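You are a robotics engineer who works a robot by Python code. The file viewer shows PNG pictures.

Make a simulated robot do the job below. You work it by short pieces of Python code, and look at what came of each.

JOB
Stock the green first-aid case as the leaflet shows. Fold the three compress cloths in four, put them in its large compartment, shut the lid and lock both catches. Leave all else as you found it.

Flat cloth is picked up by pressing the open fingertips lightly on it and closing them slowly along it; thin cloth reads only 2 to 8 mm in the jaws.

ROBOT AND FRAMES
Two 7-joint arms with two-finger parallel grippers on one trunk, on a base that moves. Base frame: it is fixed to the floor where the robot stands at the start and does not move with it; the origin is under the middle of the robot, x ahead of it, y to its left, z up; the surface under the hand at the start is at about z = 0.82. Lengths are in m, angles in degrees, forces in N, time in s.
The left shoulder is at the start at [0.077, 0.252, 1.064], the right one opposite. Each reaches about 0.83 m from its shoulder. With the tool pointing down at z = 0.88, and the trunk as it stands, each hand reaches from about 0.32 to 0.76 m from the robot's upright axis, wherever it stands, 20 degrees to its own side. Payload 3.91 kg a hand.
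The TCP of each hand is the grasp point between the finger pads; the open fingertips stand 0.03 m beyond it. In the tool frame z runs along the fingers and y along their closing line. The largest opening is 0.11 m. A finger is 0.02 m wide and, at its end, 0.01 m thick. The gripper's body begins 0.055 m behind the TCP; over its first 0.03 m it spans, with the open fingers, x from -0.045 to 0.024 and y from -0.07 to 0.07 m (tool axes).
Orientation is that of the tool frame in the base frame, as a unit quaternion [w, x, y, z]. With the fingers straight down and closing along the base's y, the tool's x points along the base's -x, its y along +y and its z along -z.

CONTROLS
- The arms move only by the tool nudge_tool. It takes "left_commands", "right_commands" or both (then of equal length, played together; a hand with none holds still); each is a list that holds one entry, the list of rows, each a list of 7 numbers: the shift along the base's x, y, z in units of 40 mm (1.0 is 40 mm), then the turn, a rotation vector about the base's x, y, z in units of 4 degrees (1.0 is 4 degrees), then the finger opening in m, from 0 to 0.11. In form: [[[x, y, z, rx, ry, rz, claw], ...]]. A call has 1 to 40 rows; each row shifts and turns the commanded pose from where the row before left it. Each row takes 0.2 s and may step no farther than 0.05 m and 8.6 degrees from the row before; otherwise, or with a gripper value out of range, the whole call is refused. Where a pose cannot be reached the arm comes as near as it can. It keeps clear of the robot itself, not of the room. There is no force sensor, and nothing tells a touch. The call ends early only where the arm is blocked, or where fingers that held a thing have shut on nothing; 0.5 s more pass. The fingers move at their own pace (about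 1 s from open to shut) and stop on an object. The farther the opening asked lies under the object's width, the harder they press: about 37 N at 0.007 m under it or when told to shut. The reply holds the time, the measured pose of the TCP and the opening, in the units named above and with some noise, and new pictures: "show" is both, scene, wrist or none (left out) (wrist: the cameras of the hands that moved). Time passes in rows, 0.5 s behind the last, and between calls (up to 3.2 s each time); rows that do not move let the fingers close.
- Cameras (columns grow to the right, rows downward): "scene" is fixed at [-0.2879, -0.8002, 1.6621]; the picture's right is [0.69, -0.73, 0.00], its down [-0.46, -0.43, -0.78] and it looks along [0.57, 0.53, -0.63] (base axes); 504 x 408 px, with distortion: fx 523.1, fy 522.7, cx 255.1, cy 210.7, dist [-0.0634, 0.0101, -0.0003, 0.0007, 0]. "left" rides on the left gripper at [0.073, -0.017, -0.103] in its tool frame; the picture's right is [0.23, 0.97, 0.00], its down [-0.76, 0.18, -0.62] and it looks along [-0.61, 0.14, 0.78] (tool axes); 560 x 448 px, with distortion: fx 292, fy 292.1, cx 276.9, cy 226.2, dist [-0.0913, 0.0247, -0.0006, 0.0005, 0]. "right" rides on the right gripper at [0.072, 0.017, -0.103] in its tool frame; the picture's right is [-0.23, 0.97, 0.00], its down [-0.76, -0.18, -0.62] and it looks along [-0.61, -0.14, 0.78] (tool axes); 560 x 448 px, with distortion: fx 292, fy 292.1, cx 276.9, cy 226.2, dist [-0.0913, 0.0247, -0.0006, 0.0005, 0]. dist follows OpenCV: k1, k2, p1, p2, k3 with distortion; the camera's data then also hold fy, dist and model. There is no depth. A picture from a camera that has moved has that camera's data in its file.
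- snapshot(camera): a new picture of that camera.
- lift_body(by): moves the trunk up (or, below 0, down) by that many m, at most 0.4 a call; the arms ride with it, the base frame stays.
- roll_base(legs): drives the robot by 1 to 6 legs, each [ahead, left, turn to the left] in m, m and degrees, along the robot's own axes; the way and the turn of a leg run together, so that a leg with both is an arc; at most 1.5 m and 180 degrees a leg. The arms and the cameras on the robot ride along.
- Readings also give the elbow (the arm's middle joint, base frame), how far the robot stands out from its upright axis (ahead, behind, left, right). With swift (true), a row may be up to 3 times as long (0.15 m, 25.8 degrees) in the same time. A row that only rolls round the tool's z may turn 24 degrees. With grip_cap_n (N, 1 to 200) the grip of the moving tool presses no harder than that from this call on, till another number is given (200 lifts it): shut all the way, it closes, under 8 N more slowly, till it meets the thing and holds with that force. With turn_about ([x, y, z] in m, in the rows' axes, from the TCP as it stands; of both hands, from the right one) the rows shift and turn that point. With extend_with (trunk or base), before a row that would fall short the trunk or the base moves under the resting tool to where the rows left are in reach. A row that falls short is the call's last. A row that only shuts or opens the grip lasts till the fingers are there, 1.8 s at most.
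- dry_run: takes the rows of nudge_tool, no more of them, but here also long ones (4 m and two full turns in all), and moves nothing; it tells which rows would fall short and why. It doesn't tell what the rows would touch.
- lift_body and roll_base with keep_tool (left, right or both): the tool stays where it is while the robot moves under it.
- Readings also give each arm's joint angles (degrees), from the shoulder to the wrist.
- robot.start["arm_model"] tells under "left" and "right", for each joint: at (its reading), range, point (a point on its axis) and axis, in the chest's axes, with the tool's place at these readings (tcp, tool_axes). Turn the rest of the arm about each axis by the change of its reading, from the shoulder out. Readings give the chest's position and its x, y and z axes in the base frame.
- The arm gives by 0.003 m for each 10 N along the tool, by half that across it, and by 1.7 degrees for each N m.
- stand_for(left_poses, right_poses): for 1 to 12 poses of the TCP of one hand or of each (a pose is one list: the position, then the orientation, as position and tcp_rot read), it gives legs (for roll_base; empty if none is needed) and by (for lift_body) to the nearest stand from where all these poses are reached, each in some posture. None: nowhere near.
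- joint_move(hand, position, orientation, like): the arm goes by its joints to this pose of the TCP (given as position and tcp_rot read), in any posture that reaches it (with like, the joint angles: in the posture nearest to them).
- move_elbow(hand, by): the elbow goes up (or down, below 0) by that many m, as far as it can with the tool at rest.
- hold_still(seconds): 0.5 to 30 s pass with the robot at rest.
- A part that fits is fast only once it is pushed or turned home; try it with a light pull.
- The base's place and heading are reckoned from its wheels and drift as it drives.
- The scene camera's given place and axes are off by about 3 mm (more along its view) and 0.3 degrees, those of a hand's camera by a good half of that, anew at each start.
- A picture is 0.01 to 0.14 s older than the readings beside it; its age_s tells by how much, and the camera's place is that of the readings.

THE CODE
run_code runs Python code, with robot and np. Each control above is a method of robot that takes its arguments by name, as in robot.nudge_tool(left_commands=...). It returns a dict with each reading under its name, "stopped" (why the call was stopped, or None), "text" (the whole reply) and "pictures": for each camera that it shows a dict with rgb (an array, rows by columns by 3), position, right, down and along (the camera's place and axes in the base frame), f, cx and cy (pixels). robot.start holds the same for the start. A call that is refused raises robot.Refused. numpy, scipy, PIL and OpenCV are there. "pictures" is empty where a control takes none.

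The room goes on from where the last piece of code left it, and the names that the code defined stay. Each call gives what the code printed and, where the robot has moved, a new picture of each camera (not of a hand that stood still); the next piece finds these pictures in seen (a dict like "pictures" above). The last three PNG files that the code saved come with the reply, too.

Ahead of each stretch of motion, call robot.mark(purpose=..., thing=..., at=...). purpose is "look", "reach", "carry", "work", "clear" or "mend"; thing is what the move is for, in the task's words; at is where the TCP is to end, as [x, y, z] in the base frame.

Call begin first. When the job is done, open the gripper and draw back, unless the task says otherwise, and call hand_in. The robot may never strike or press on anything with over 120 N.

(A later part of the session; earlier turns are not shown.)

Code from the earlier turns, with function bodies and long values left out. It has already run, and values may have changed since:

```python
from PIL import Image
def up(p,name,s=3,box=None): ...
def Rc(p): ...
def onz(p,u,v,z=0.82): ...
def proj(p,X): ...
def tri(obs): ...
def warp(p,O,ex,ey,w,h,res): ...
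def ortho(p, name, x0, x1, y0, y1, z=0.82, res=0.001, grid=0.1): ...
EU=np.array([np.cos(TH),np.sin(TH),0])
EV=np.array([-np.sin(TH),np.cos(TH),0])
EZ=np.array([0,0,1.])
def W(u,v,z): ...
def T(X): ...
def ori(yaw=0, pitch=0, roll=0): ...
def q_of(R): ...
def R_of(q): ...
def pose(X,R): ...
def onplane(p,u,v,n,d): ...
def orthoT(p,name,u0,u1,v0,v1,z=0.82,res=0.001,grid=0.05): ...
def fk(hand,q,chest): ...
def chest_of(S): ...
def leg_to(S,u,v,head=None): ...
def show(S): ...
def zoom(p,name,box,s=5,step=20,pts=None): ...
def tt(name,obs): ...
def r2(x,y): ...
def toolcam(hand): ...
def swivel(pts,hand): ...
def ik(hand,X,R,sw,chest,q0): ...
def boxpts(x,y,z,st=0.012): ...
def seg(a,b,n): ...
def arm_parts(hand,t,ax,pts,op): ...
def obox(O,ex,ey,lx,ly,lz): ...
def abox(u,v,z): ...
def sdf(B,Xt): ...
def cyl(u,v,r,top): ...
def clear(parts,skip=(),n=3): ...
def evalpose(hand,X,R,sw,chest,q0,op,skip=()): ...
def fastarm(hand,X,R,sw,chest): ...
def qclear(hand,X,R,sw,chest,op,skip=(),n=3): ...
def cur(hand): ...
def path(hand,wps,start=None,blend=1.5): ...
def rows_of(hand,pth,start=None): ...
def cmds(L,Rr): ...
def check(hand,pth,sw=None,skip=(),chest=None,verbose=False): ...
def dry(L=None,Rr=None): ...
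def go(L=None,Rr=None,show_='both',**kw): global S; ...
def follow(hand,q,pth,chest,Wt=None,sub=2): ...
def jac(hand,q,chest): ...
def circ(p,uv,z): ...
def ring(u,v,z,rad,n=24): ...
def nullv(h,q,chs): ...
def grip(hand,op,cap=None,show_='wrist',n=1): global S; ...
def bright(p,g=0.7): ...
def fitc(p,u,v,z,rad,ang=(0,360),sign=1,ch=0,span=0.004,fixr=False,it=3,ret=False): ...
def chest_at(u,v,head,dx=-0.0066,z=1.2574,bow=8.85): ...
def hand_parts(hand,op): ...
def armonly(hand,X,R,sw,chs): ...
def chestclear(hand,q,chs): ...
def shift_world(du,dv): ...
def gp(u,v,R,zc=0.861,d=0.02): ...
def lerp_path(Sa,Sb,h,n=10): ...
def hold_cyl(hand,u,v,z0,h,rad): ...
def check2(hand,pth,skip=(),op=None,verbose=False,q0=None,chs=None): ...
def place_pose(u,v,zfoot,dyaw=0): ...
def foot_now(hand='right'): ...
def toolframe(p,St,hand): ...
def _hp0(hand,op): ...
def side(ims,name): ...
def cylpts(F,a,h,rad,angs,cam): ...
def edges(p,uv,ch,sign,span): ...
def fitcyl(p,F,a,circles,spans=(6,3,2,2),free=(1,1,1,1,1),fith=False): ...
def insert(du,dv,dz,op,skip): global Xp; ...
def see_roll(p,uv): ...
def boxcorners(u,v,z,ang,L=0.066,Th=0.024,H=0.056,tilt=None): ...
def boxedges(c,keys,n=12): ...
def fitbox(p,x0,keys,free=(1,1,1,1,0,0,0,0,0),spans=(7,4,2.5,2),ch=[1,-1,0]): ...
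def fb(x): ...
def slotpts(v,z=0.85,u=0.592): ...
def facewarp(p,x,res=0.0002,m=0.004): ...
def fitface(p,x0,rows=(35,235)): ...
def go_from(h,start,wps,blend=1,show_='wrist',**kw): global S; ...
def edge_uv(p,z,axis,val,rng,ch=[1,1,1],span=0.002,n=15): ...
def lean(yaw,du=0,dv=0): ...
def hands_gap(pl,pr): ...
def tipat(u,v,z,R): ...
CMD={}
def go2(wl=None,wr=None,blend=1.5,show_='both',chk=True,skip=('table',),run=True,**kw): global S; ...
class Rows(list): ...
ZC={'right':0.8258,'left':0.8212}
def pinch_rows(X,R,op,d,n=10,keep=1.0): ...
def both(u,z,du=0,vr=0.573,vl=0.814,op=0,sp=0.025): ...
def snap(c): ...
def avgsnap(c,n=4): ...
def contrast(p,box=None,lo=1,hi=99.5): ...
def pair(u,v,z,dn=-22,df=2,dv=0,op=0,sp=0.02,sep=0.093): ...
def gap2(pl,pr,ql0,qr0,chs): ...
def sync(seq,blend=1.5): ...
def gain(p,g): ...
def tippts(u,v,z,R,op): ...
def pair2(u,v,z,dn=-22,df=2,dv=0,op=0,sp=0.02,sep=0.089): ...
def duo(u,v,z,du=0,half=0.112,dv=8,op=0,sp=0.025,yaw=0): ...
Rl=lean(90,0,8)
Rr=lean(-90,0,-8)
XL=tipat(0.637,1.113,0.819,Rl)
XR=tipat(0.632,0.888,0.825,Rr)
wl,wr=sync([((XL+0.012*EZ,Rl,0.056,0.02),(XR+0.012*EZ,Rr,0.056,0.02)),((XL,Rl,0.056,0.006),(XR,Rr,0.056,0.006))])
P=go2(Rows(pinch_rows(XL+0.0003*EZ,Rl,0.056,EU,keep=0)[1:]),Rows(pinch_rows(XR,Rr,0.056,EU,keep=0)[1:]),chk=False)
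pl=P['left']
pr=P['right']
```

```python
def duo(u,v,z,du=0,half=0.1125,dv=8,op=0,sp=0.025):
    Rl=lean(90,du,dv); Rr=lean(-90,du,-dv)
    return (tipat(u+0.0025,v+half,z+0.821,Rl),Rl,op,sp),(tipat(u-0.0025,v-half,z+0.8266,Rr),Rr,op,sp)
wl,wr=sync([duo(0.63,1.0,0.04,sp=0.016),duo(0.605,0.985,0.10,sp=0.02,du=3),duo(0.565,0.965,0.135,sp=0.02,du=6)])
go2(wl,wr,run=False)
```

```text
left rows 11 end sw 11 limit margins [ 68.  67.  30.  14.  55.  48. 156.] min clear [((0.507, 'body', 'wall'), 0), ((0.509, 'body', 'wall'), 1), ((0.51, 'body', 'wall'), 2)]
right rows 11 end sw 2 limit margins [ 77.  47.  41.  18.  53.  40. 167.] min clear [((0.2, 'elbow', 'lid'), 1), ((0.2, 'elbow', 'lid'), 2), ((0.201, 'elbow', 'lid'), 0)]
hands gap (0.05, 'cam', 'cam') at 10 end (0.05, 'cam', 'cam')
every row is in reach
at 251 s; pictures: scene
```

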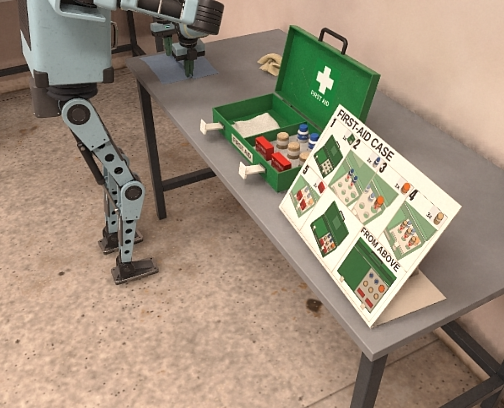

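```python
robot.mark(purpose='work',thing='first fold of the blue compress cloth',at=[float(x) for x in wr[-1][0]])
P=go2(wl,wr,chk=False)
up(gain(P['right'],1.3),'a.png',s=2); up(gain(P['left'],1.3),'c.png',s=2); zoom(gain(P['scene'],1.2),'b.png',(110,0,250,110),s=7,step=10)
```

```text
left err mm [0.5 0.2 0.6] deg 0.32
right err mm [-0.9  0.4  0.7] deg 0.26
t 253.4 stopped None | base uv [0.274  0.9338] head -0.7 out [0.38, 0.28, 0.54, 0.48] chest [0.2646 0.9339 1.2573]
  left [0.5712 1.0819 0.9861] ypr [90.6 -8.3  6. ] open 0.0022 elb [0.542 1.401 1.26 ] [102.7, 45.8, -111.0, 130.6, -93.0, 66.7, -5.8]
  right [0.5648 0.8488 0.9918] ypr [-90.4  -8.1  -5.8] open 0.0022 elb [0.57  0.517 1.222] [93.4, 33.9, -99.1, 126.6, -95.4, 74.6, 2.0]
at 254 s; pictures: scene, right, left, a.png, c.png, b.png
```

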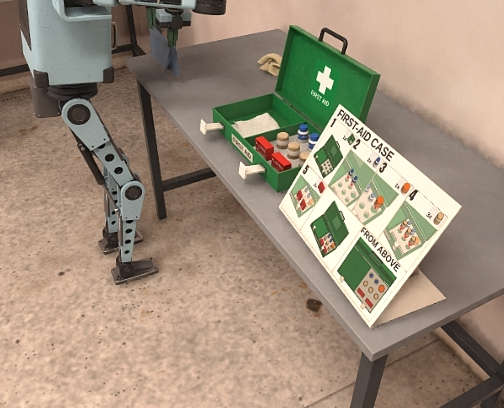

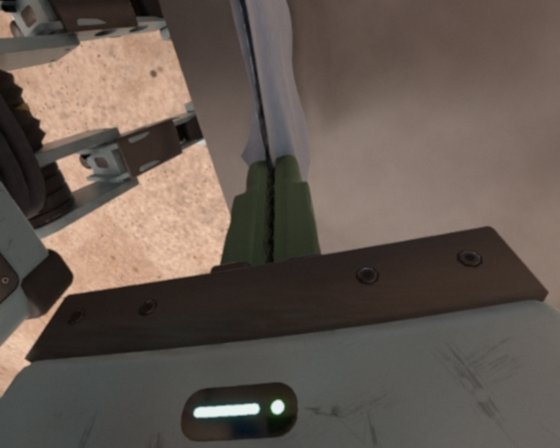

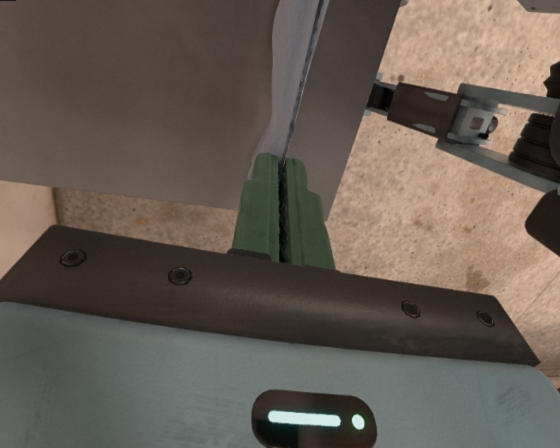

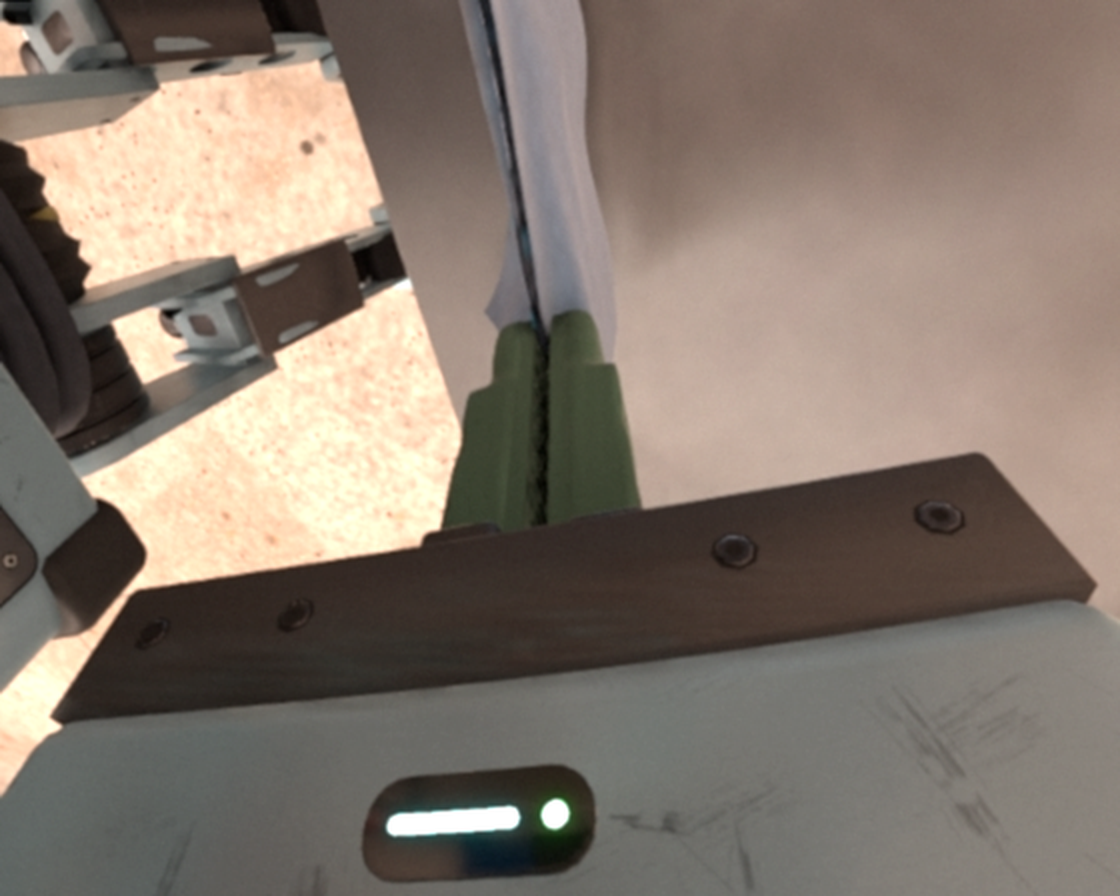

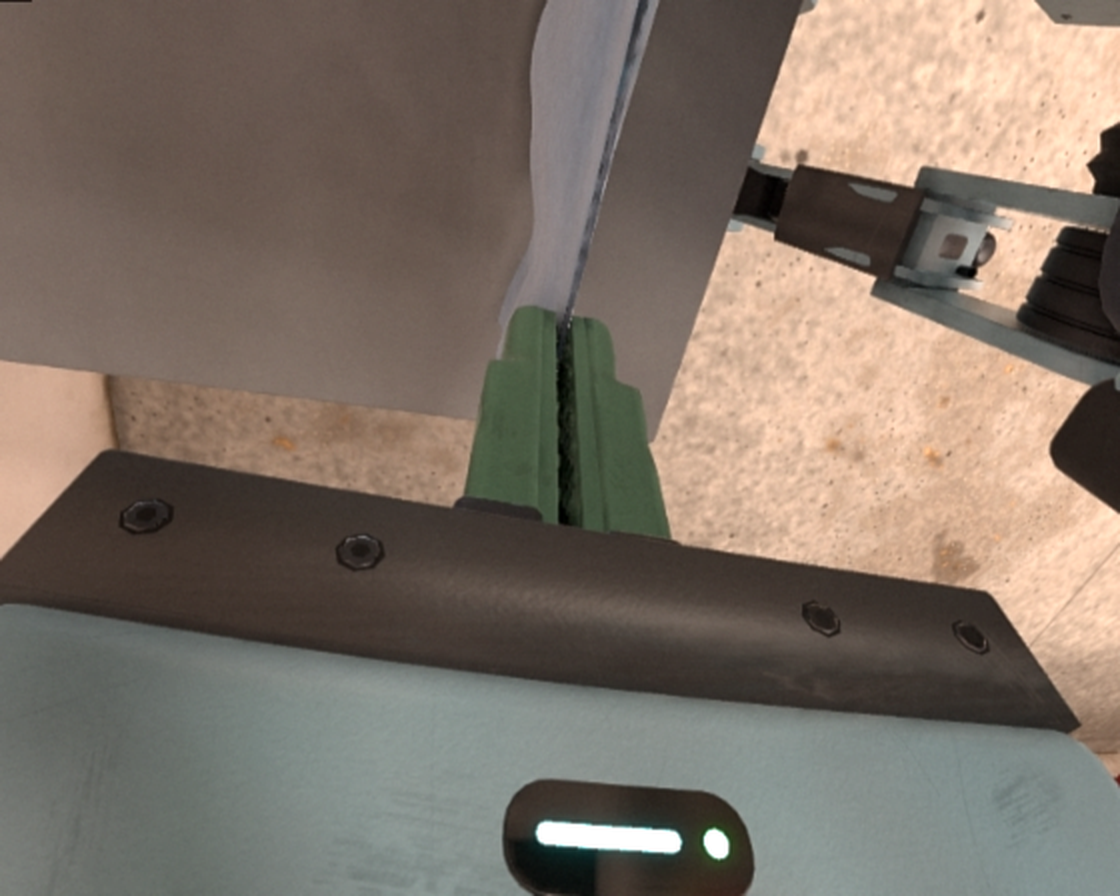

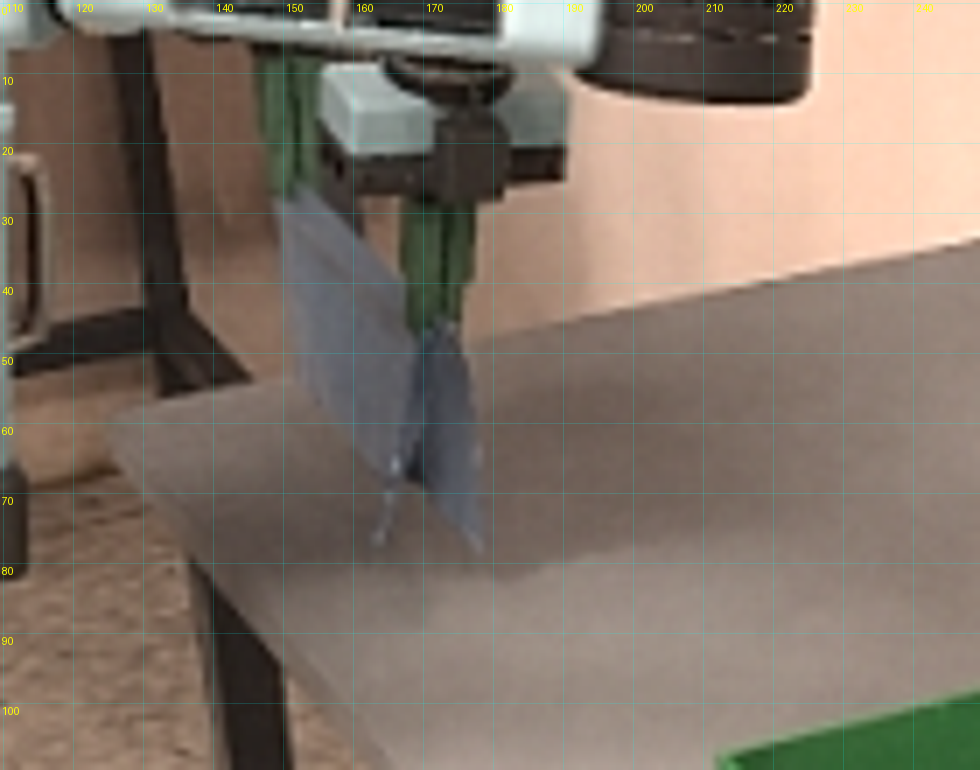

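```python
vB=0.965
seq=[duo(0.585,vB,0.112,du=7,sp=0.022),duo(0.62,vB,0.103,du=8,sp=0.022),duo(0.657,vB,0.096,du=10,sp=0.02),duo(0.692,vB,0.069,du=12,sp=0.018),duo(0.722,vB,0.031,du=15,sp=0.016),duo(0.737,vB,0.011,du=16,sp=0.012)]
wl,wr=sync(seq)
robot.mark(purpose='work',thing='first fold of the blue compress cloth',at=[float(x) for x in wr[-1][0]])
P=go2(wl,wr,blend=1.2)
pl=P['left']; pr=P['right']
side([orthoT(gain(p,1.4),None,0.54,0.82,v0,v0+0.24,z=z,res=0.0005) for p,z,v0 in((pl,0.823,0.94),(pr,0.826,0.75))],'b.png')
zoom(gain(P['scene'],1.2),'a.png',(140,20,280,100),s=7,step=10)
```

```text
left rows 15 end sw 14 limit margins [ 68.  48.  35.  15.  71.  45. 123.] min clear [((0.353, 'wrist', 'wall'), 14), ((0.356, 'wrist', 'wall'), 13), ((0.364, 'wrist', 'wall'), 12)]
right rows 15 end sw 3 limit margins [ 77.  39.  47.  19.  69.  39. 128.] min clear [((0.183, 'shell', 'lid'), 11), ((0.183, 'shell', 'lid'), 12), ((0.183, 'shell', 'lid'), 13)]
hands gap (0.05, 'cam', 'cam') at 0 end (0.05, 'cam', 'cam')
left err mm [ 0.5 -0.3 -0. ] deg 0.33
right err mm [-0.5  0.1 -0. ] deg 0.47
t 257.6 stopped None | base uv [0.274  0.9337] head -0.7 out [0.58, 0.28, 0.44, 0.39] chest [0.2646 0.9339 1.2571]
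  left [0.7483 1.0814 0.8605] ypr [91.4 -7.8 16. ] open 0.0022 elb [0.593 1.294 1.174] [85.8, 24.6, -107.4, 69.4, -75.3, 70.5, -48.6]
  right [0.7422 0.8485 0.8661] ypr [-91.2  -8.1 -15.7] open 0.0022 elb [0.59  0.612 1.149] [80.9, 16.3, -97.6, 65.8, -83.1, 75.8, -43.3]
at 258 s; pictures: scene, right, left, b.png, a.png
```

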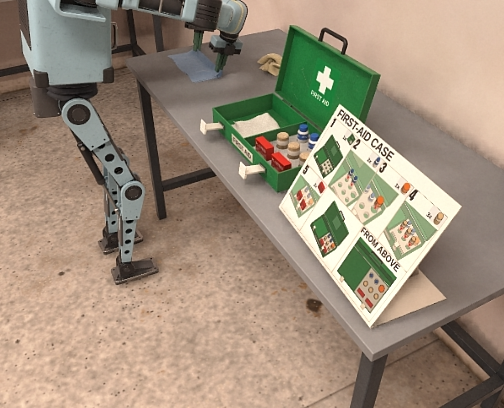

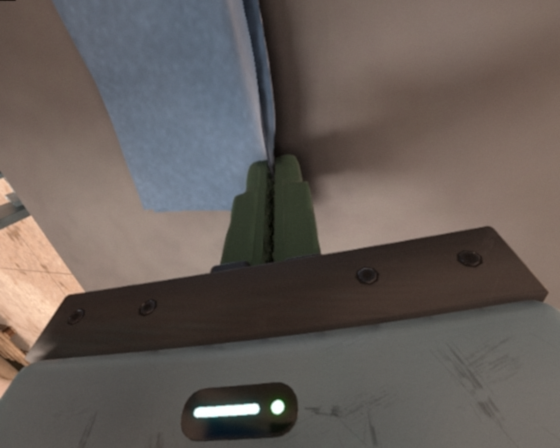

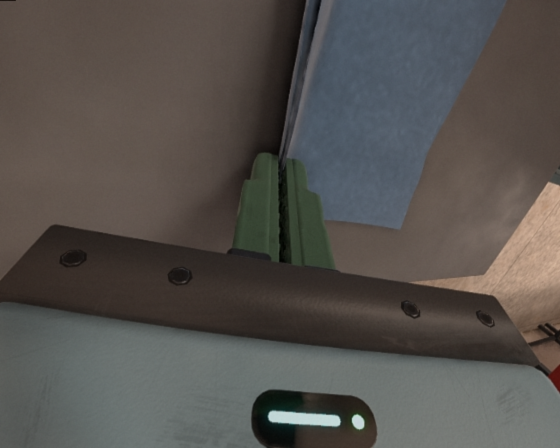

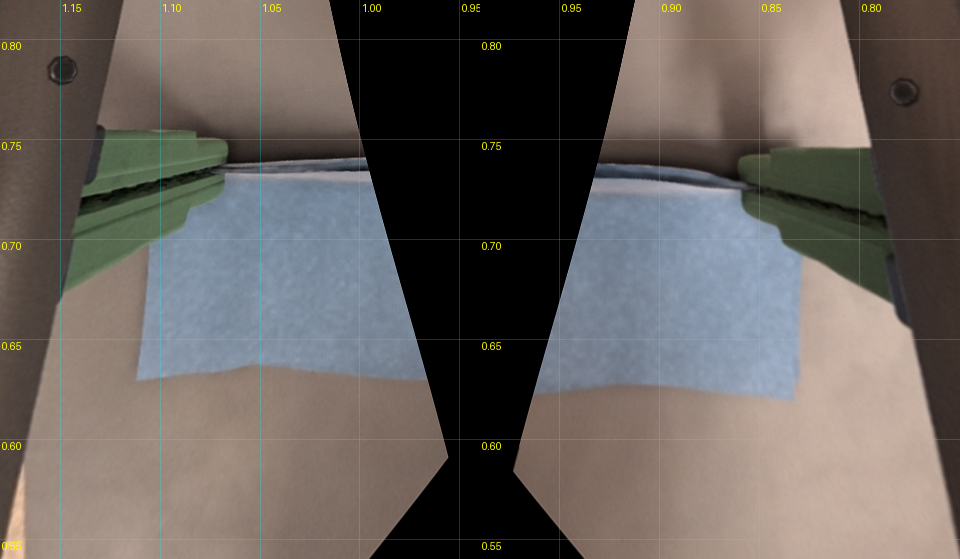

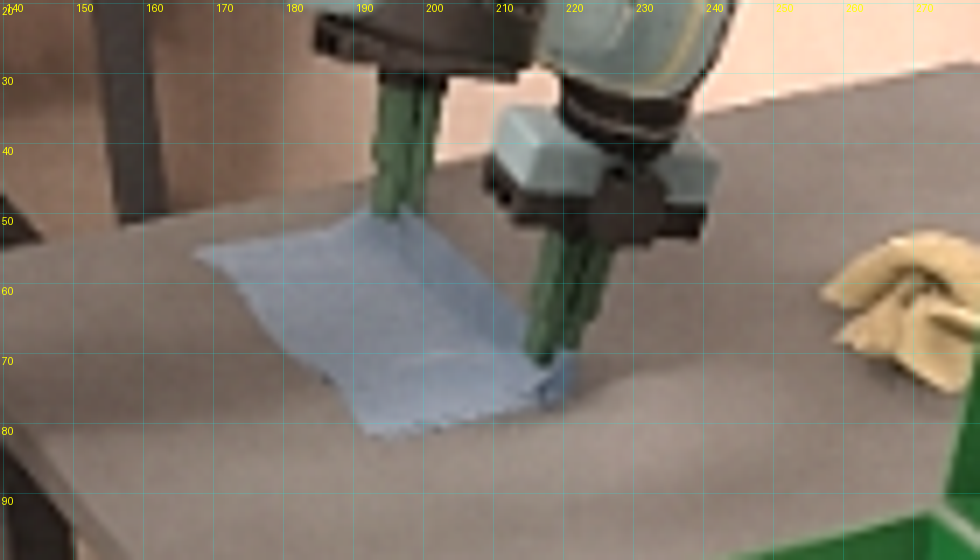

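```python
Rn=lean(0,-15,0); Rf=lean(180,9,0); vc=0.968
seq=[tuple(w+(3,) for w in duo(0.739,vB,0.014,du=16,op=0.026,sp=0.012)),duo(0.762,vB,0.02,du=13,op=0.03,sp=0.009),duo(0.768,vB,0.05,du=9,op=0.04,sp=0.016)]
seq+=[((W(0.765,1.085,0.93),lean(135,8,6),0.056,0.03),(W(0.69,0.85,0.935),lean(-45,-4,-5),0.056,0.03)),
      ((tipat(0.748,vc+0.004,0.821+0.055,Rf),Rf,0.056,0.03),(tipat(0.648,vc-0.004,0.8266+0.055,Rn),Rn,0.056,0.03))]
wl,wr=sync(seq)
go2(wl,wr,blend=1.3,run=False)
```

```text
left rows 22 end sw 19 limit margins [ 74.  31.  33.  64.  86.  44. 114.] min clear [((0.317, 'cam', 'wall'), 15), ((0.317, 'cam', 'wall'), 16), ((0.318, 'cam', 'wall'), 17)]
right rows 22 end sw 11 limit margins [77. 28. 35. 40. 47. 39. 97.] min clear [((0.181, 'shell', 'lid'), 7), ((0.182, 'shell', 'lid'), 4), ((0.182, 'shell', 'lid'), 5)]
hands gap (0.012, 'body', 'body') at 18 end (0.048, 'body', 'body')
every row is in reach
at 258 s; pictures: scene
```

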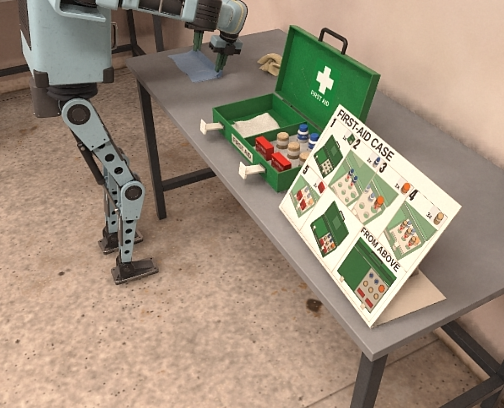

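```python
seq=seq[:3]+[((W(0.772,1.065,0.925),lean(158,9,4),0.056,0.03),(W(0.645,0.875,0.93),lean(-22,-10,-3),0.056,0.03)),seq[4]]
wl,wr=sync(seq)
pL=path('left',wl,start=CMD['left'],blend=1.3); pR=path('right',wr,start=CMD['right'],blend=1.3); hands_gap(pL,pR)
robot.mark(purpose='reach',thing='blue compress cloth, middle line of the strip',at=[float(x) for x in wr[-1][0]])
P=go2(wl,wr,blend=1.3,chk=False)
pl=P['left']; pr=P['right']
ims=[orthoT(gain(p,1.4),None,0.59,0.80,0.79,1.15,z=z,res=0.0005) for p,z in((pr,0.826),(pl,0.823))]
im=Image.new('RGB',(ims[0].width,2*ims[0].height))
for i,a in enumerate(ims): im.paste(a,(0,i*a.height))
im.save('b.png')
zoom(gain(P['scene'],1.2),'a.png',(140,20,280,100),s=7,step=10)
```

```text
hands gap (0.037, 'body', 'body') at 19 end (0.048, 'body', 'body')
left err mm [0.3 0.1 0.3] deg 0.24
right err mm [-0.6 -0.   0.2] deg 0.11
t 262.5 stopped None | base uv [0.274  0.9338] head -0.7 out [0.59, 0.28, 0.35, 0.32] chest [0.2644 0.9338 1.2573]
  left [0.753  0.9721 0.9059] ypr [-179.9    8.9    0.2] open 0.0539 elb [0.62  1.203 1.218] [94.7, 8.4, -114.2, 68.7, -76.2, 69.9, 57.6]
  right [0.6396 0.964  0.9108] ypr [ 0.  15.  -0.1] open 0.0543 elb [0.613 0.68  1.214] [93.8, 4.2, -113.3, 102.3, -116.1, 71.7, -74.3]
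at 262 s; pictures: scene, right, left, b.png, a.png
```

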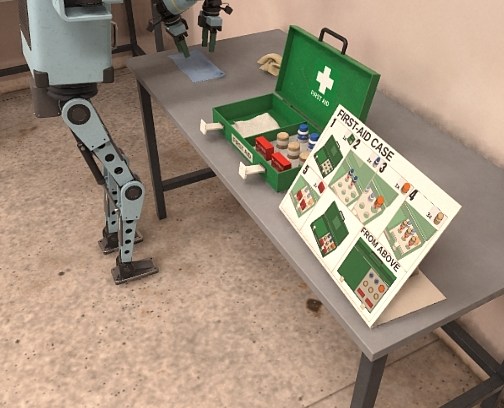

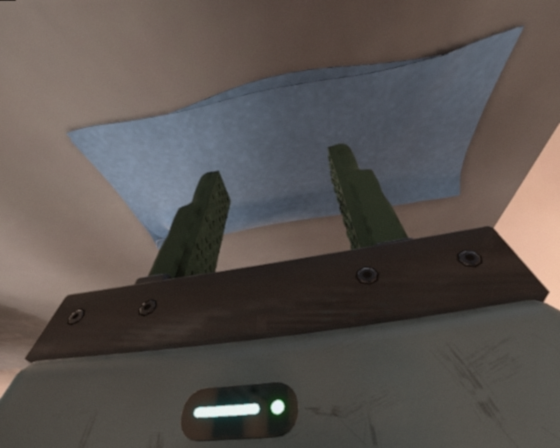

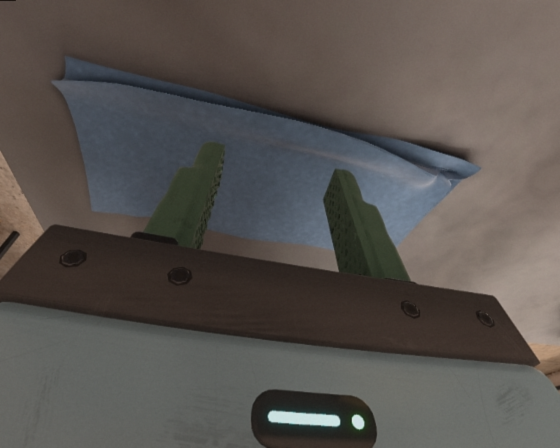

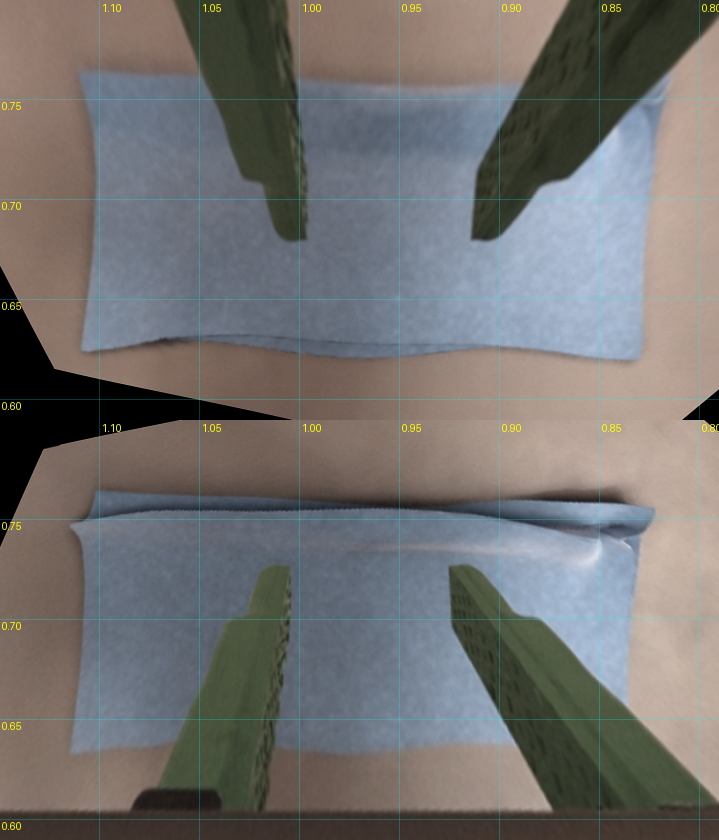

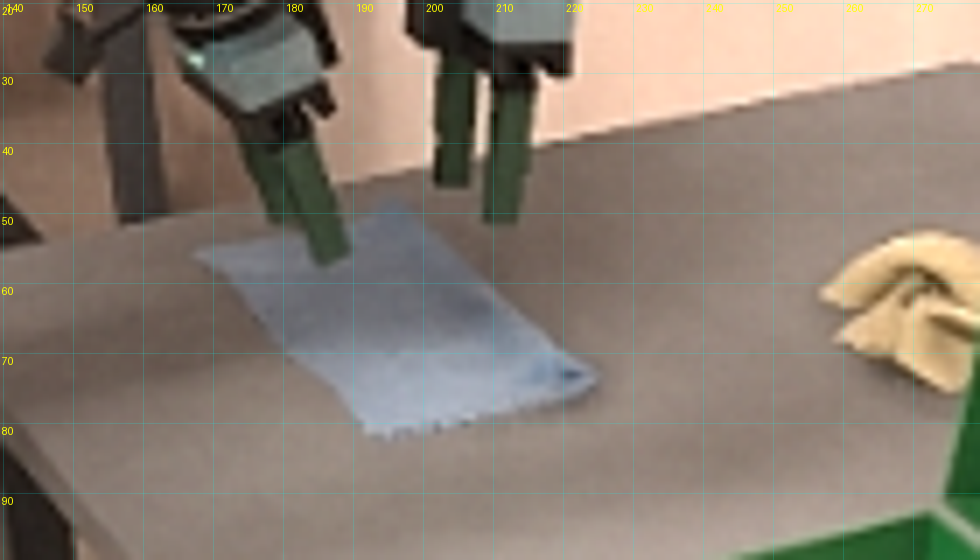

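```python
XL=tipat(0.739,0.9705,0.8195,Rf)
robot.mark(purpose='reach',thing='blue compress cloth, middle line of the strip',at=[float(x) for x in XL])
wl=[(XL+0.014*EZ,Rf,0.058,0.018),(XL,Rf,0.058,0.006)]
wr=[(tipat(0.644,0.967,0.8266+0.05,Rn),Rn,0.075,0.02,4)]
P=go2(wl,wr,blend=1,show_='none')
```

```text
left rows 6 end sw 19 limit margins [ 76.  29.  31.  62.  85.  46. 114.] min clear [((0.324, 'cam', 'wall'), 0), ((0.328, 'cam', 'wall'), 1), ((0.331, 'cam', 'wall'), 2)]
right rows 5 end sw 12 limit margins [76. 27. 33. 42. 47. 43. 98.] min clear [((0.233, 'elbow', 'lid'), 0), ((0.234, 'elbow', 'lid'), 1), ((0.234, 'elbow', 'lid'), 2)]
hands gap (0.027, 'shell', 'body') at 5 end (0.027, 'shell', 'body')
left err mm [0.2 0.1 2.5] deg 0.16
right err mm [-0.6 -0.2  0.9] deg 0.03
t 264.0 stopped None | base uv [0.274  0.9338] head -0.7 out [0.58, 0.28, 0.34, 0.32] chest [0.2638 0.9338 1.2573]
  left [0.7439 0.9706 0.8516] ypr [-179.9    8.9    0.1] open 0.0572 elb [0.615 1.189 1.188] [89.6, 5.9, -117.4, 64.4, -77.5, 65.3, 56.6]
  right [0.6356 0.9668 0.9065] ypr [ 0. 15.  0.] open 0.0755 elb [0.612 0.684 1.21 ] [93.2, 3.6, -113.6, 102.1, -116.7, 71.7, -73.5]
at 264 s; pictures: scene, right, left
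```

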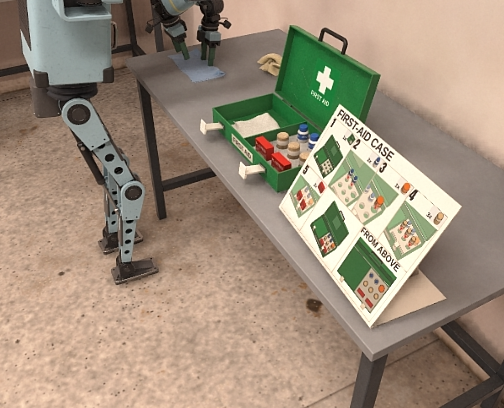

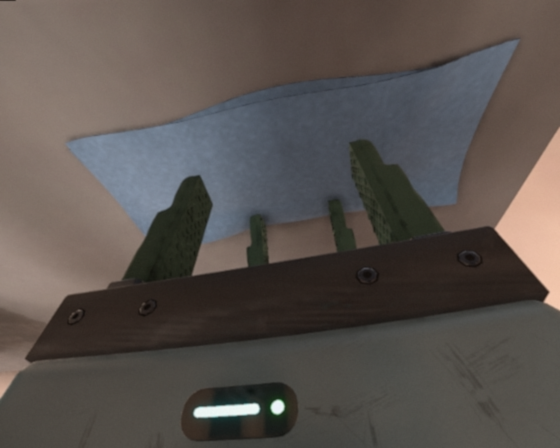

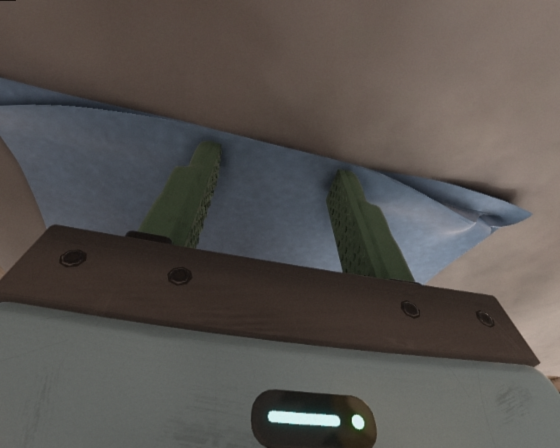

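```python
robot.mark(purpose='work',thing='pinch the blue compress cloth on its middle line',at=[float(x) for x in XL])
P=go2(Rows(pinch_rows(XL+0.0004*EZ,Rf,0.058,EV,keep=0)[1:]),None,chk=False)
pl=P['left']; pr=avgsnap('right')
up(gain(pr,1.4),'c.png',s=2)
ims=[orthoT(gain(p,1.4),None,0.59,0.80,0.79,1.15,z=z,res=0.0005) for p,z in((pr,0.826),(pl,0.823))]
im=Image.new('RGB',(ims[0].width,2*ims[0].height))
for i,a in enumerate(ims): im.paste(a,(0,i*a.height))
im.save('b.png')
zoom(gain(P['scene'],1.2),'a.png',(140,20,280,100),s=7,step=10)
```

```text
left err mm [-0.1 -0.3  2.2] deg 0.43
t 272.7 stopped None | base uv [0.274  0.9337] head -0.7 out [0.58, 0.28, 0.34, 0.32] chest [0.2643 0.9338 1.2571]
  left [0.7436 0.9702 0.8517] ypr [-179.9    8.7    0.3] open 0.0055 elb [0.616 1.191 1.188] [89.8, 6.2, -117.3, 64.9, -77.7, 65.0, 56.9]
  right [0.6358 0.9667 0.9065] ypr [ 0. 15.  0.] open 0.0755 elb [0.612 0.684 1.21 ] [93.3, 3.6, -113.5, 102.2, -116.6, 71.7, -73.5]
at 273 s; pictures: scene, left, c.png, b.png, a.png
```

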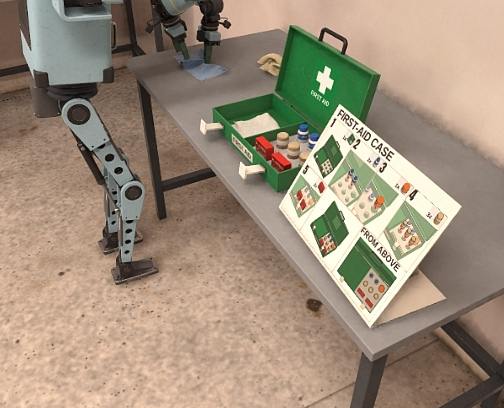

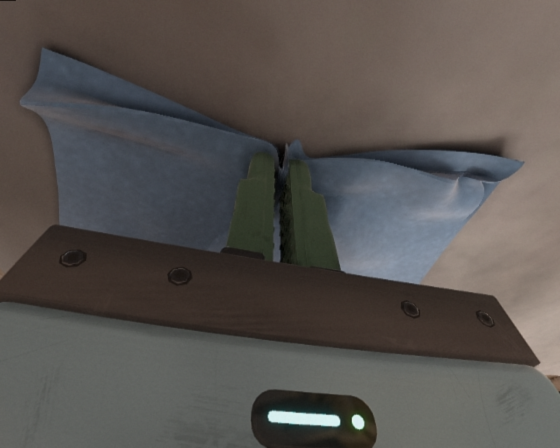

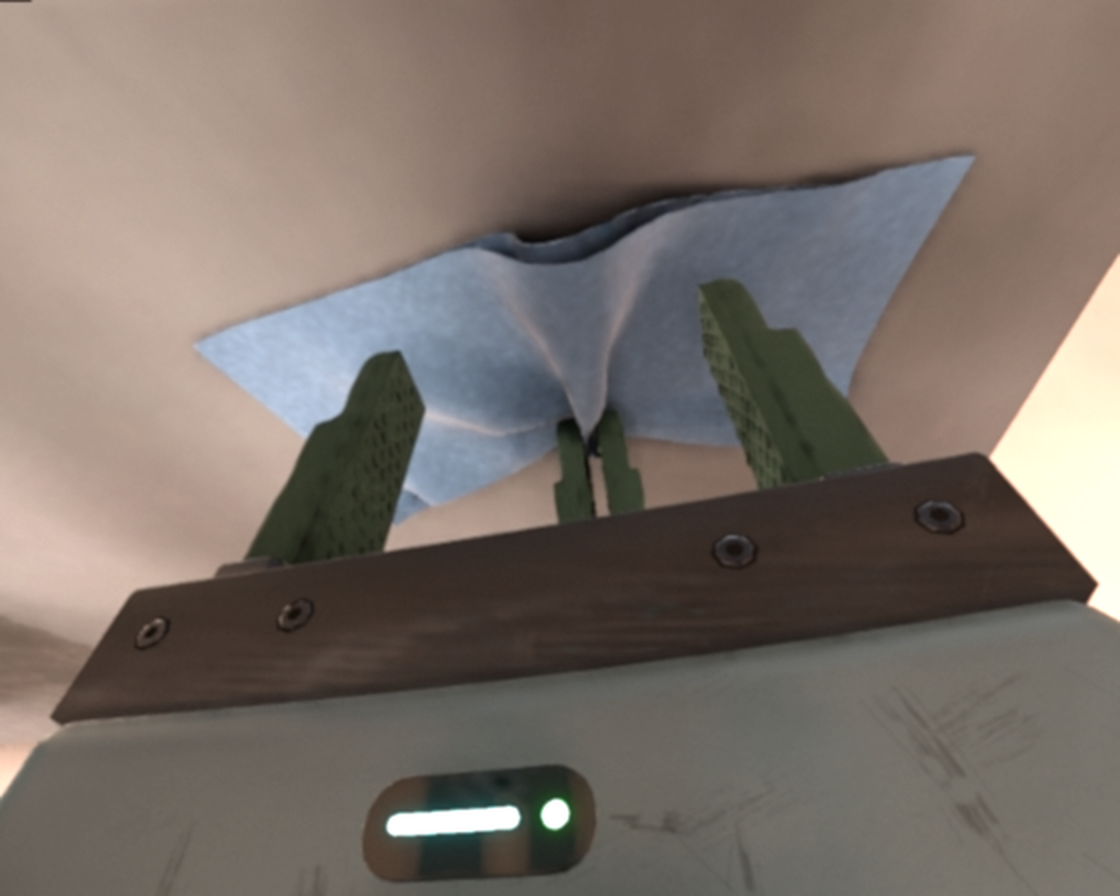

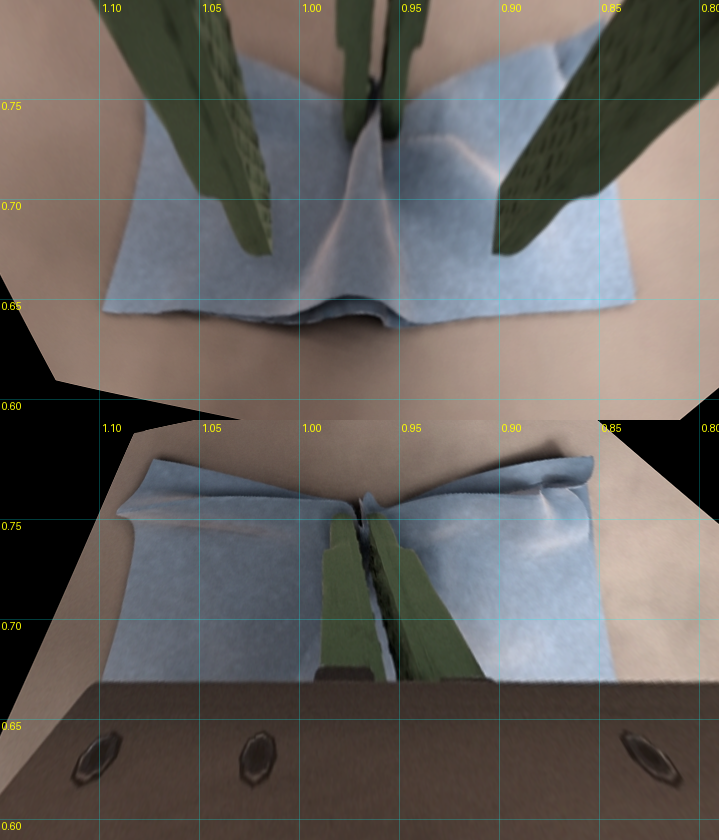

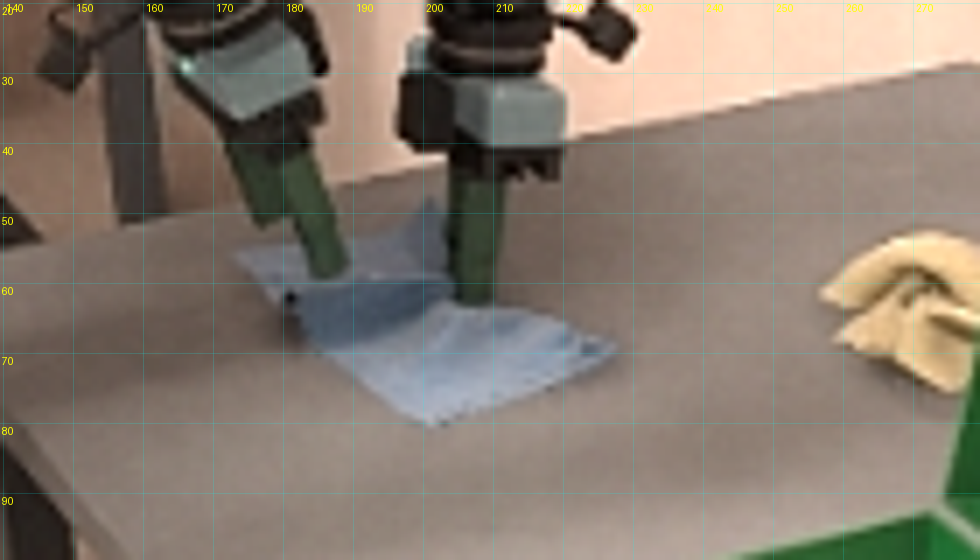

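```python
XR=tipat(0.654,0.969,0.8283,Rn)
robot.mark(purpose='work',thing='pinch the blue compress cloth on its middle line',at=[float(x) for x in XR])
pR=path('right',[(XR+0.015*EZ,Rn,0.062,0.016),(XR,Rn,0.06,0.006)],start=CMD['right'],blend=1)
pR=Rows(pR+list(pinch_rows(XR,Rn,0.06,EV,keep=0,n=11))[1:])
hands_gap([CMD['left']+(0.0,)],pR)
P=go2(None,pR)
pr=P['right']
up(gain(pr,1.4),'c.png',s=2)
orthoT(gain(pr,1.4),'b.png',0.59,0.80,0.79,1.15,z=0.826,res=0.0005)
zoom(gain(P['scene'],1.2),'a.png',(140,20,280,100),s=7,step=10)
```

```text
hands gap (0.03, 'shell', 'body') at 0 end (0.033, 'shell', 'wrist')
right rows 19 end sw 12 limit margins [78. 25. 30. 43. 44. 44. 97.] min clear [((0.234, 'elbow', 'lid'), 0), ((0.234, 'elbow', 'lid'), 1), ((0.235, 'elbow', 'lid'), 2)]
right err mm [-0.7  0.7  1.8] deg 0.39
t 283.6 stopped None | base uv [0.274  0.9337] head -0.7 out [0.58, 0.28, 0.34, 0.32] chest [0.2641 0.9337 1.2571]
  left [0.7434 0.9703 0.8517] ypr [-179.9    8.7    0.3] open 0.0055 elb [0.616 1.191 1.188] [89.8, 6.2, -117.3, 64.9, -77.7, 65.0, 56.9]
  right [0.6455 0.9697 0.8591] ypr [-0.1 15.4 -0. ] open 0.0055 elb [0.607 0.694 1.18 ] [88.3, 1.8, -116.7, 95.2, -120.6, 67.8, -74.9]
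at 284 s; pictures: scene, right, c.png, b.png, a.png
```

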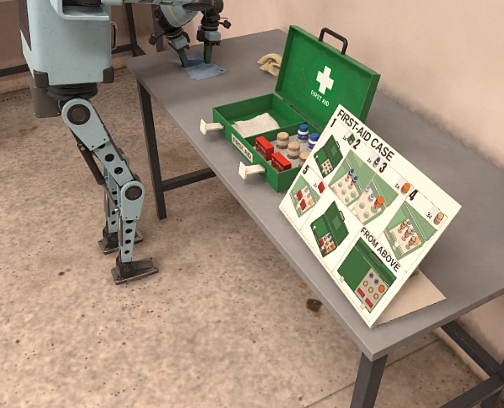

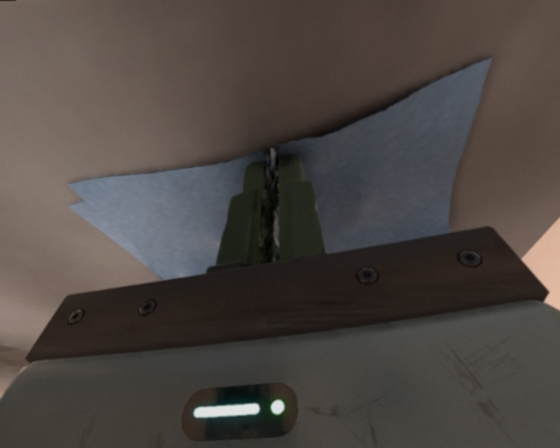

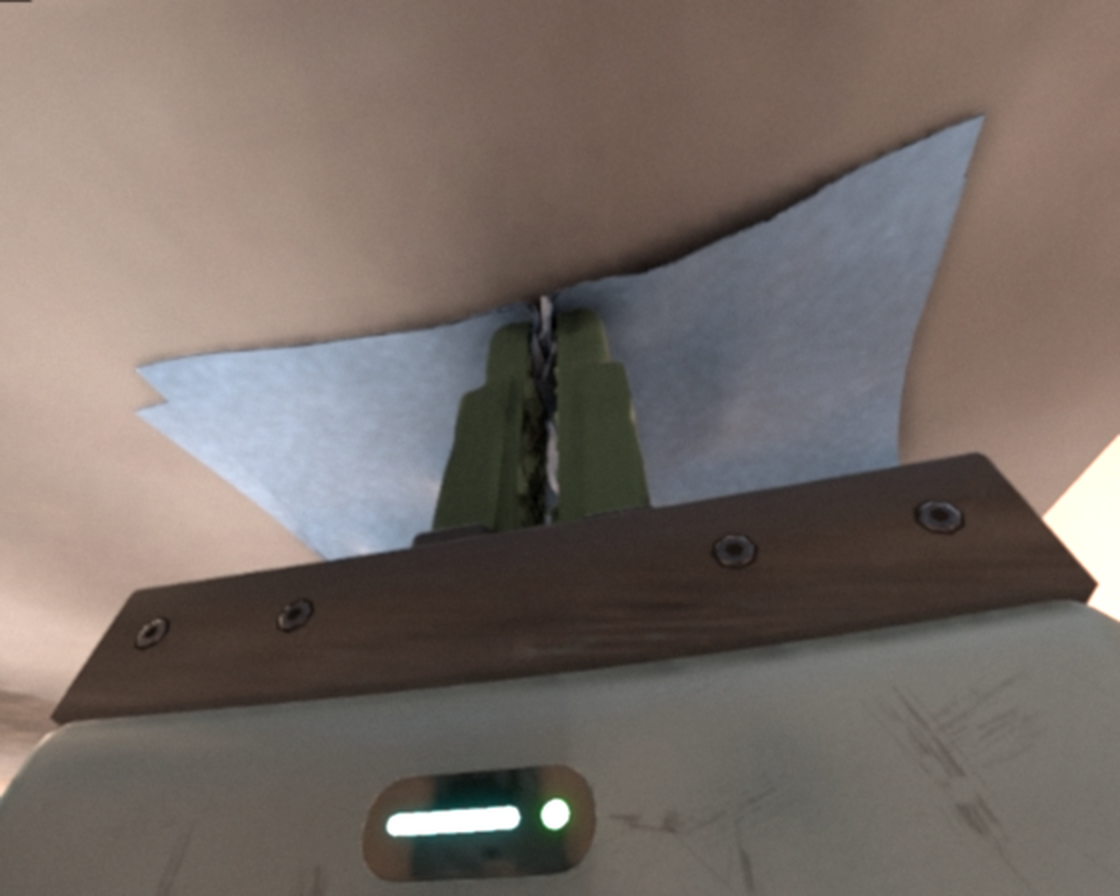

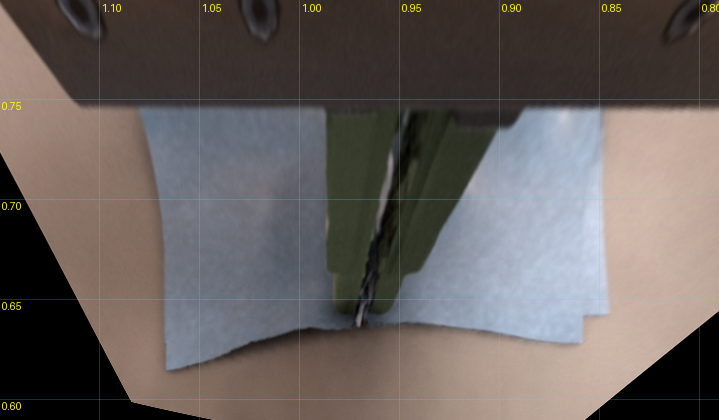

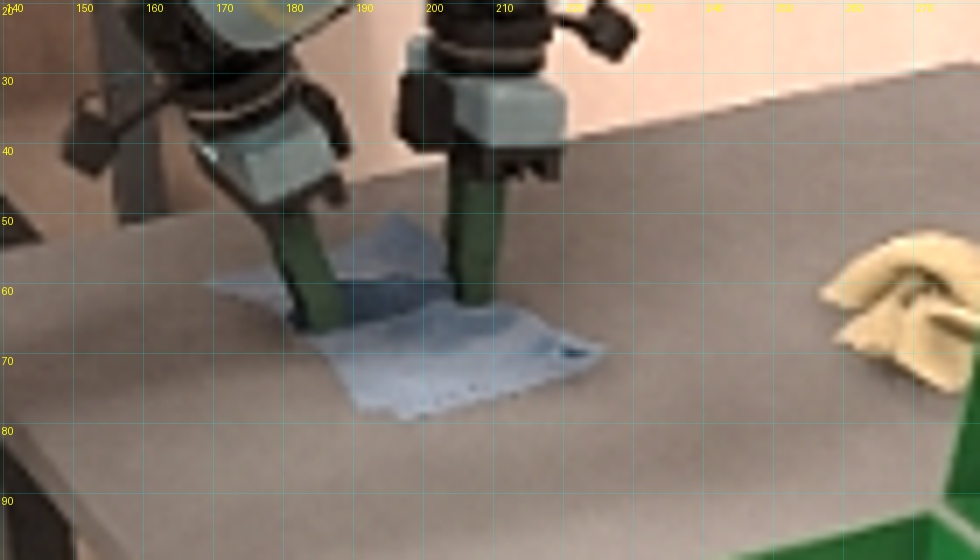

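```python
def pair3(u,v,z,dn=-23,df=0,dv=0,op=0,sp=0.02,sep=0.085,dvv=0.003):
    Rn=lean(0,dn,dv); Rf=lean(180,df,dv)
    return (tipat(u+sep/2,v+dvv/2,z+ZC['left'],Rf),Rf,op,sp),(tipat(u-sep/2,v-dvv/2,z+ZC['right'],Rn),Rn,op,sp)
seq=[pair3(0.6955,0.97,0.05,dn=-17,df=7,sp=0.016),pair3(0.68,0.99,0.125,dn=-21,df=3,sp=0.02),pair3(0.648,1.055,0.155,sp=0.025)]
wl,wr=sync(seq)
robot.mark(purpose='work',thing='second fold of the blue compress cloth',at=[float(x) for x in wr[-1][0]])
go2(wl,wr,run=False)
```

```text
left rows 13 end sw 23 limit margins [57. 29. 29. 37. 80. 48. 97.] min clear [((0.332, 'cam', 'wall'), 0), ((0.333, 'cam', 'wall'), 1), ((0.335, 'cam', 'wall'), 2)]
right rows 13 end sw 12 limit margins [68. 12. 31. 37. 44. 30. 97.] min clear [((0.235, 'elbow', 'lid'), 0), ((0.235, 'elbow', 'lid'), 1), ((0.235, 'elbow', 'lid'), 2)]
hands gap (0.032, 'body', 'body') at 11 end (0.032, 'body', 'body')
every row is in reach
at 284 s; pictures: scene
```

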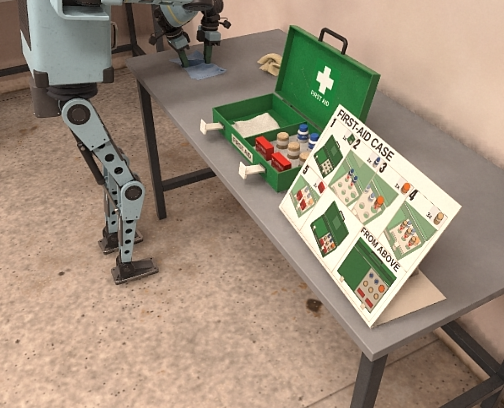

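```python
P=go2(wl,wr,chk=False)
up(gain(P['right'],1.3),'a.png',s=2); up(gain(P['left'],1.3),'c.png',s=2); zoom(gain(P['scene'],1.2),'b.png',(130,0,250,90),s=8,step=10)
```

```text
left err mm [-0.4  0.5  0.4] deg 0.26
right err mm [-0.6  0.1  0.2] deg 0.3
t 286.7 stopped None | base uv [0.274  0.9337] head -0.7 out [0.51, 0.28, 0.46, 0.32] chest [0.2647 0.9337 1.2571]
  left [0.6901 1.057  1.0066] ypr [180.    0.2   0.2] open 0.0055 elb [0.586 1.323 1.315] [113.1, 29.6, -118.0, 107.7, -83.5, 66.5, 74.3]
  right [0.5932 1.0536 1.0086] ypr [ 0.1 23.   0.2] open 0.0029 elb [0.604 0.767 1.262] [101.6, -10.5, -104.0, 102.8, -111.9, 84.6, -64.0]
at 287 s; pictures: scene, right, left, a.png, c.png, b.png
```

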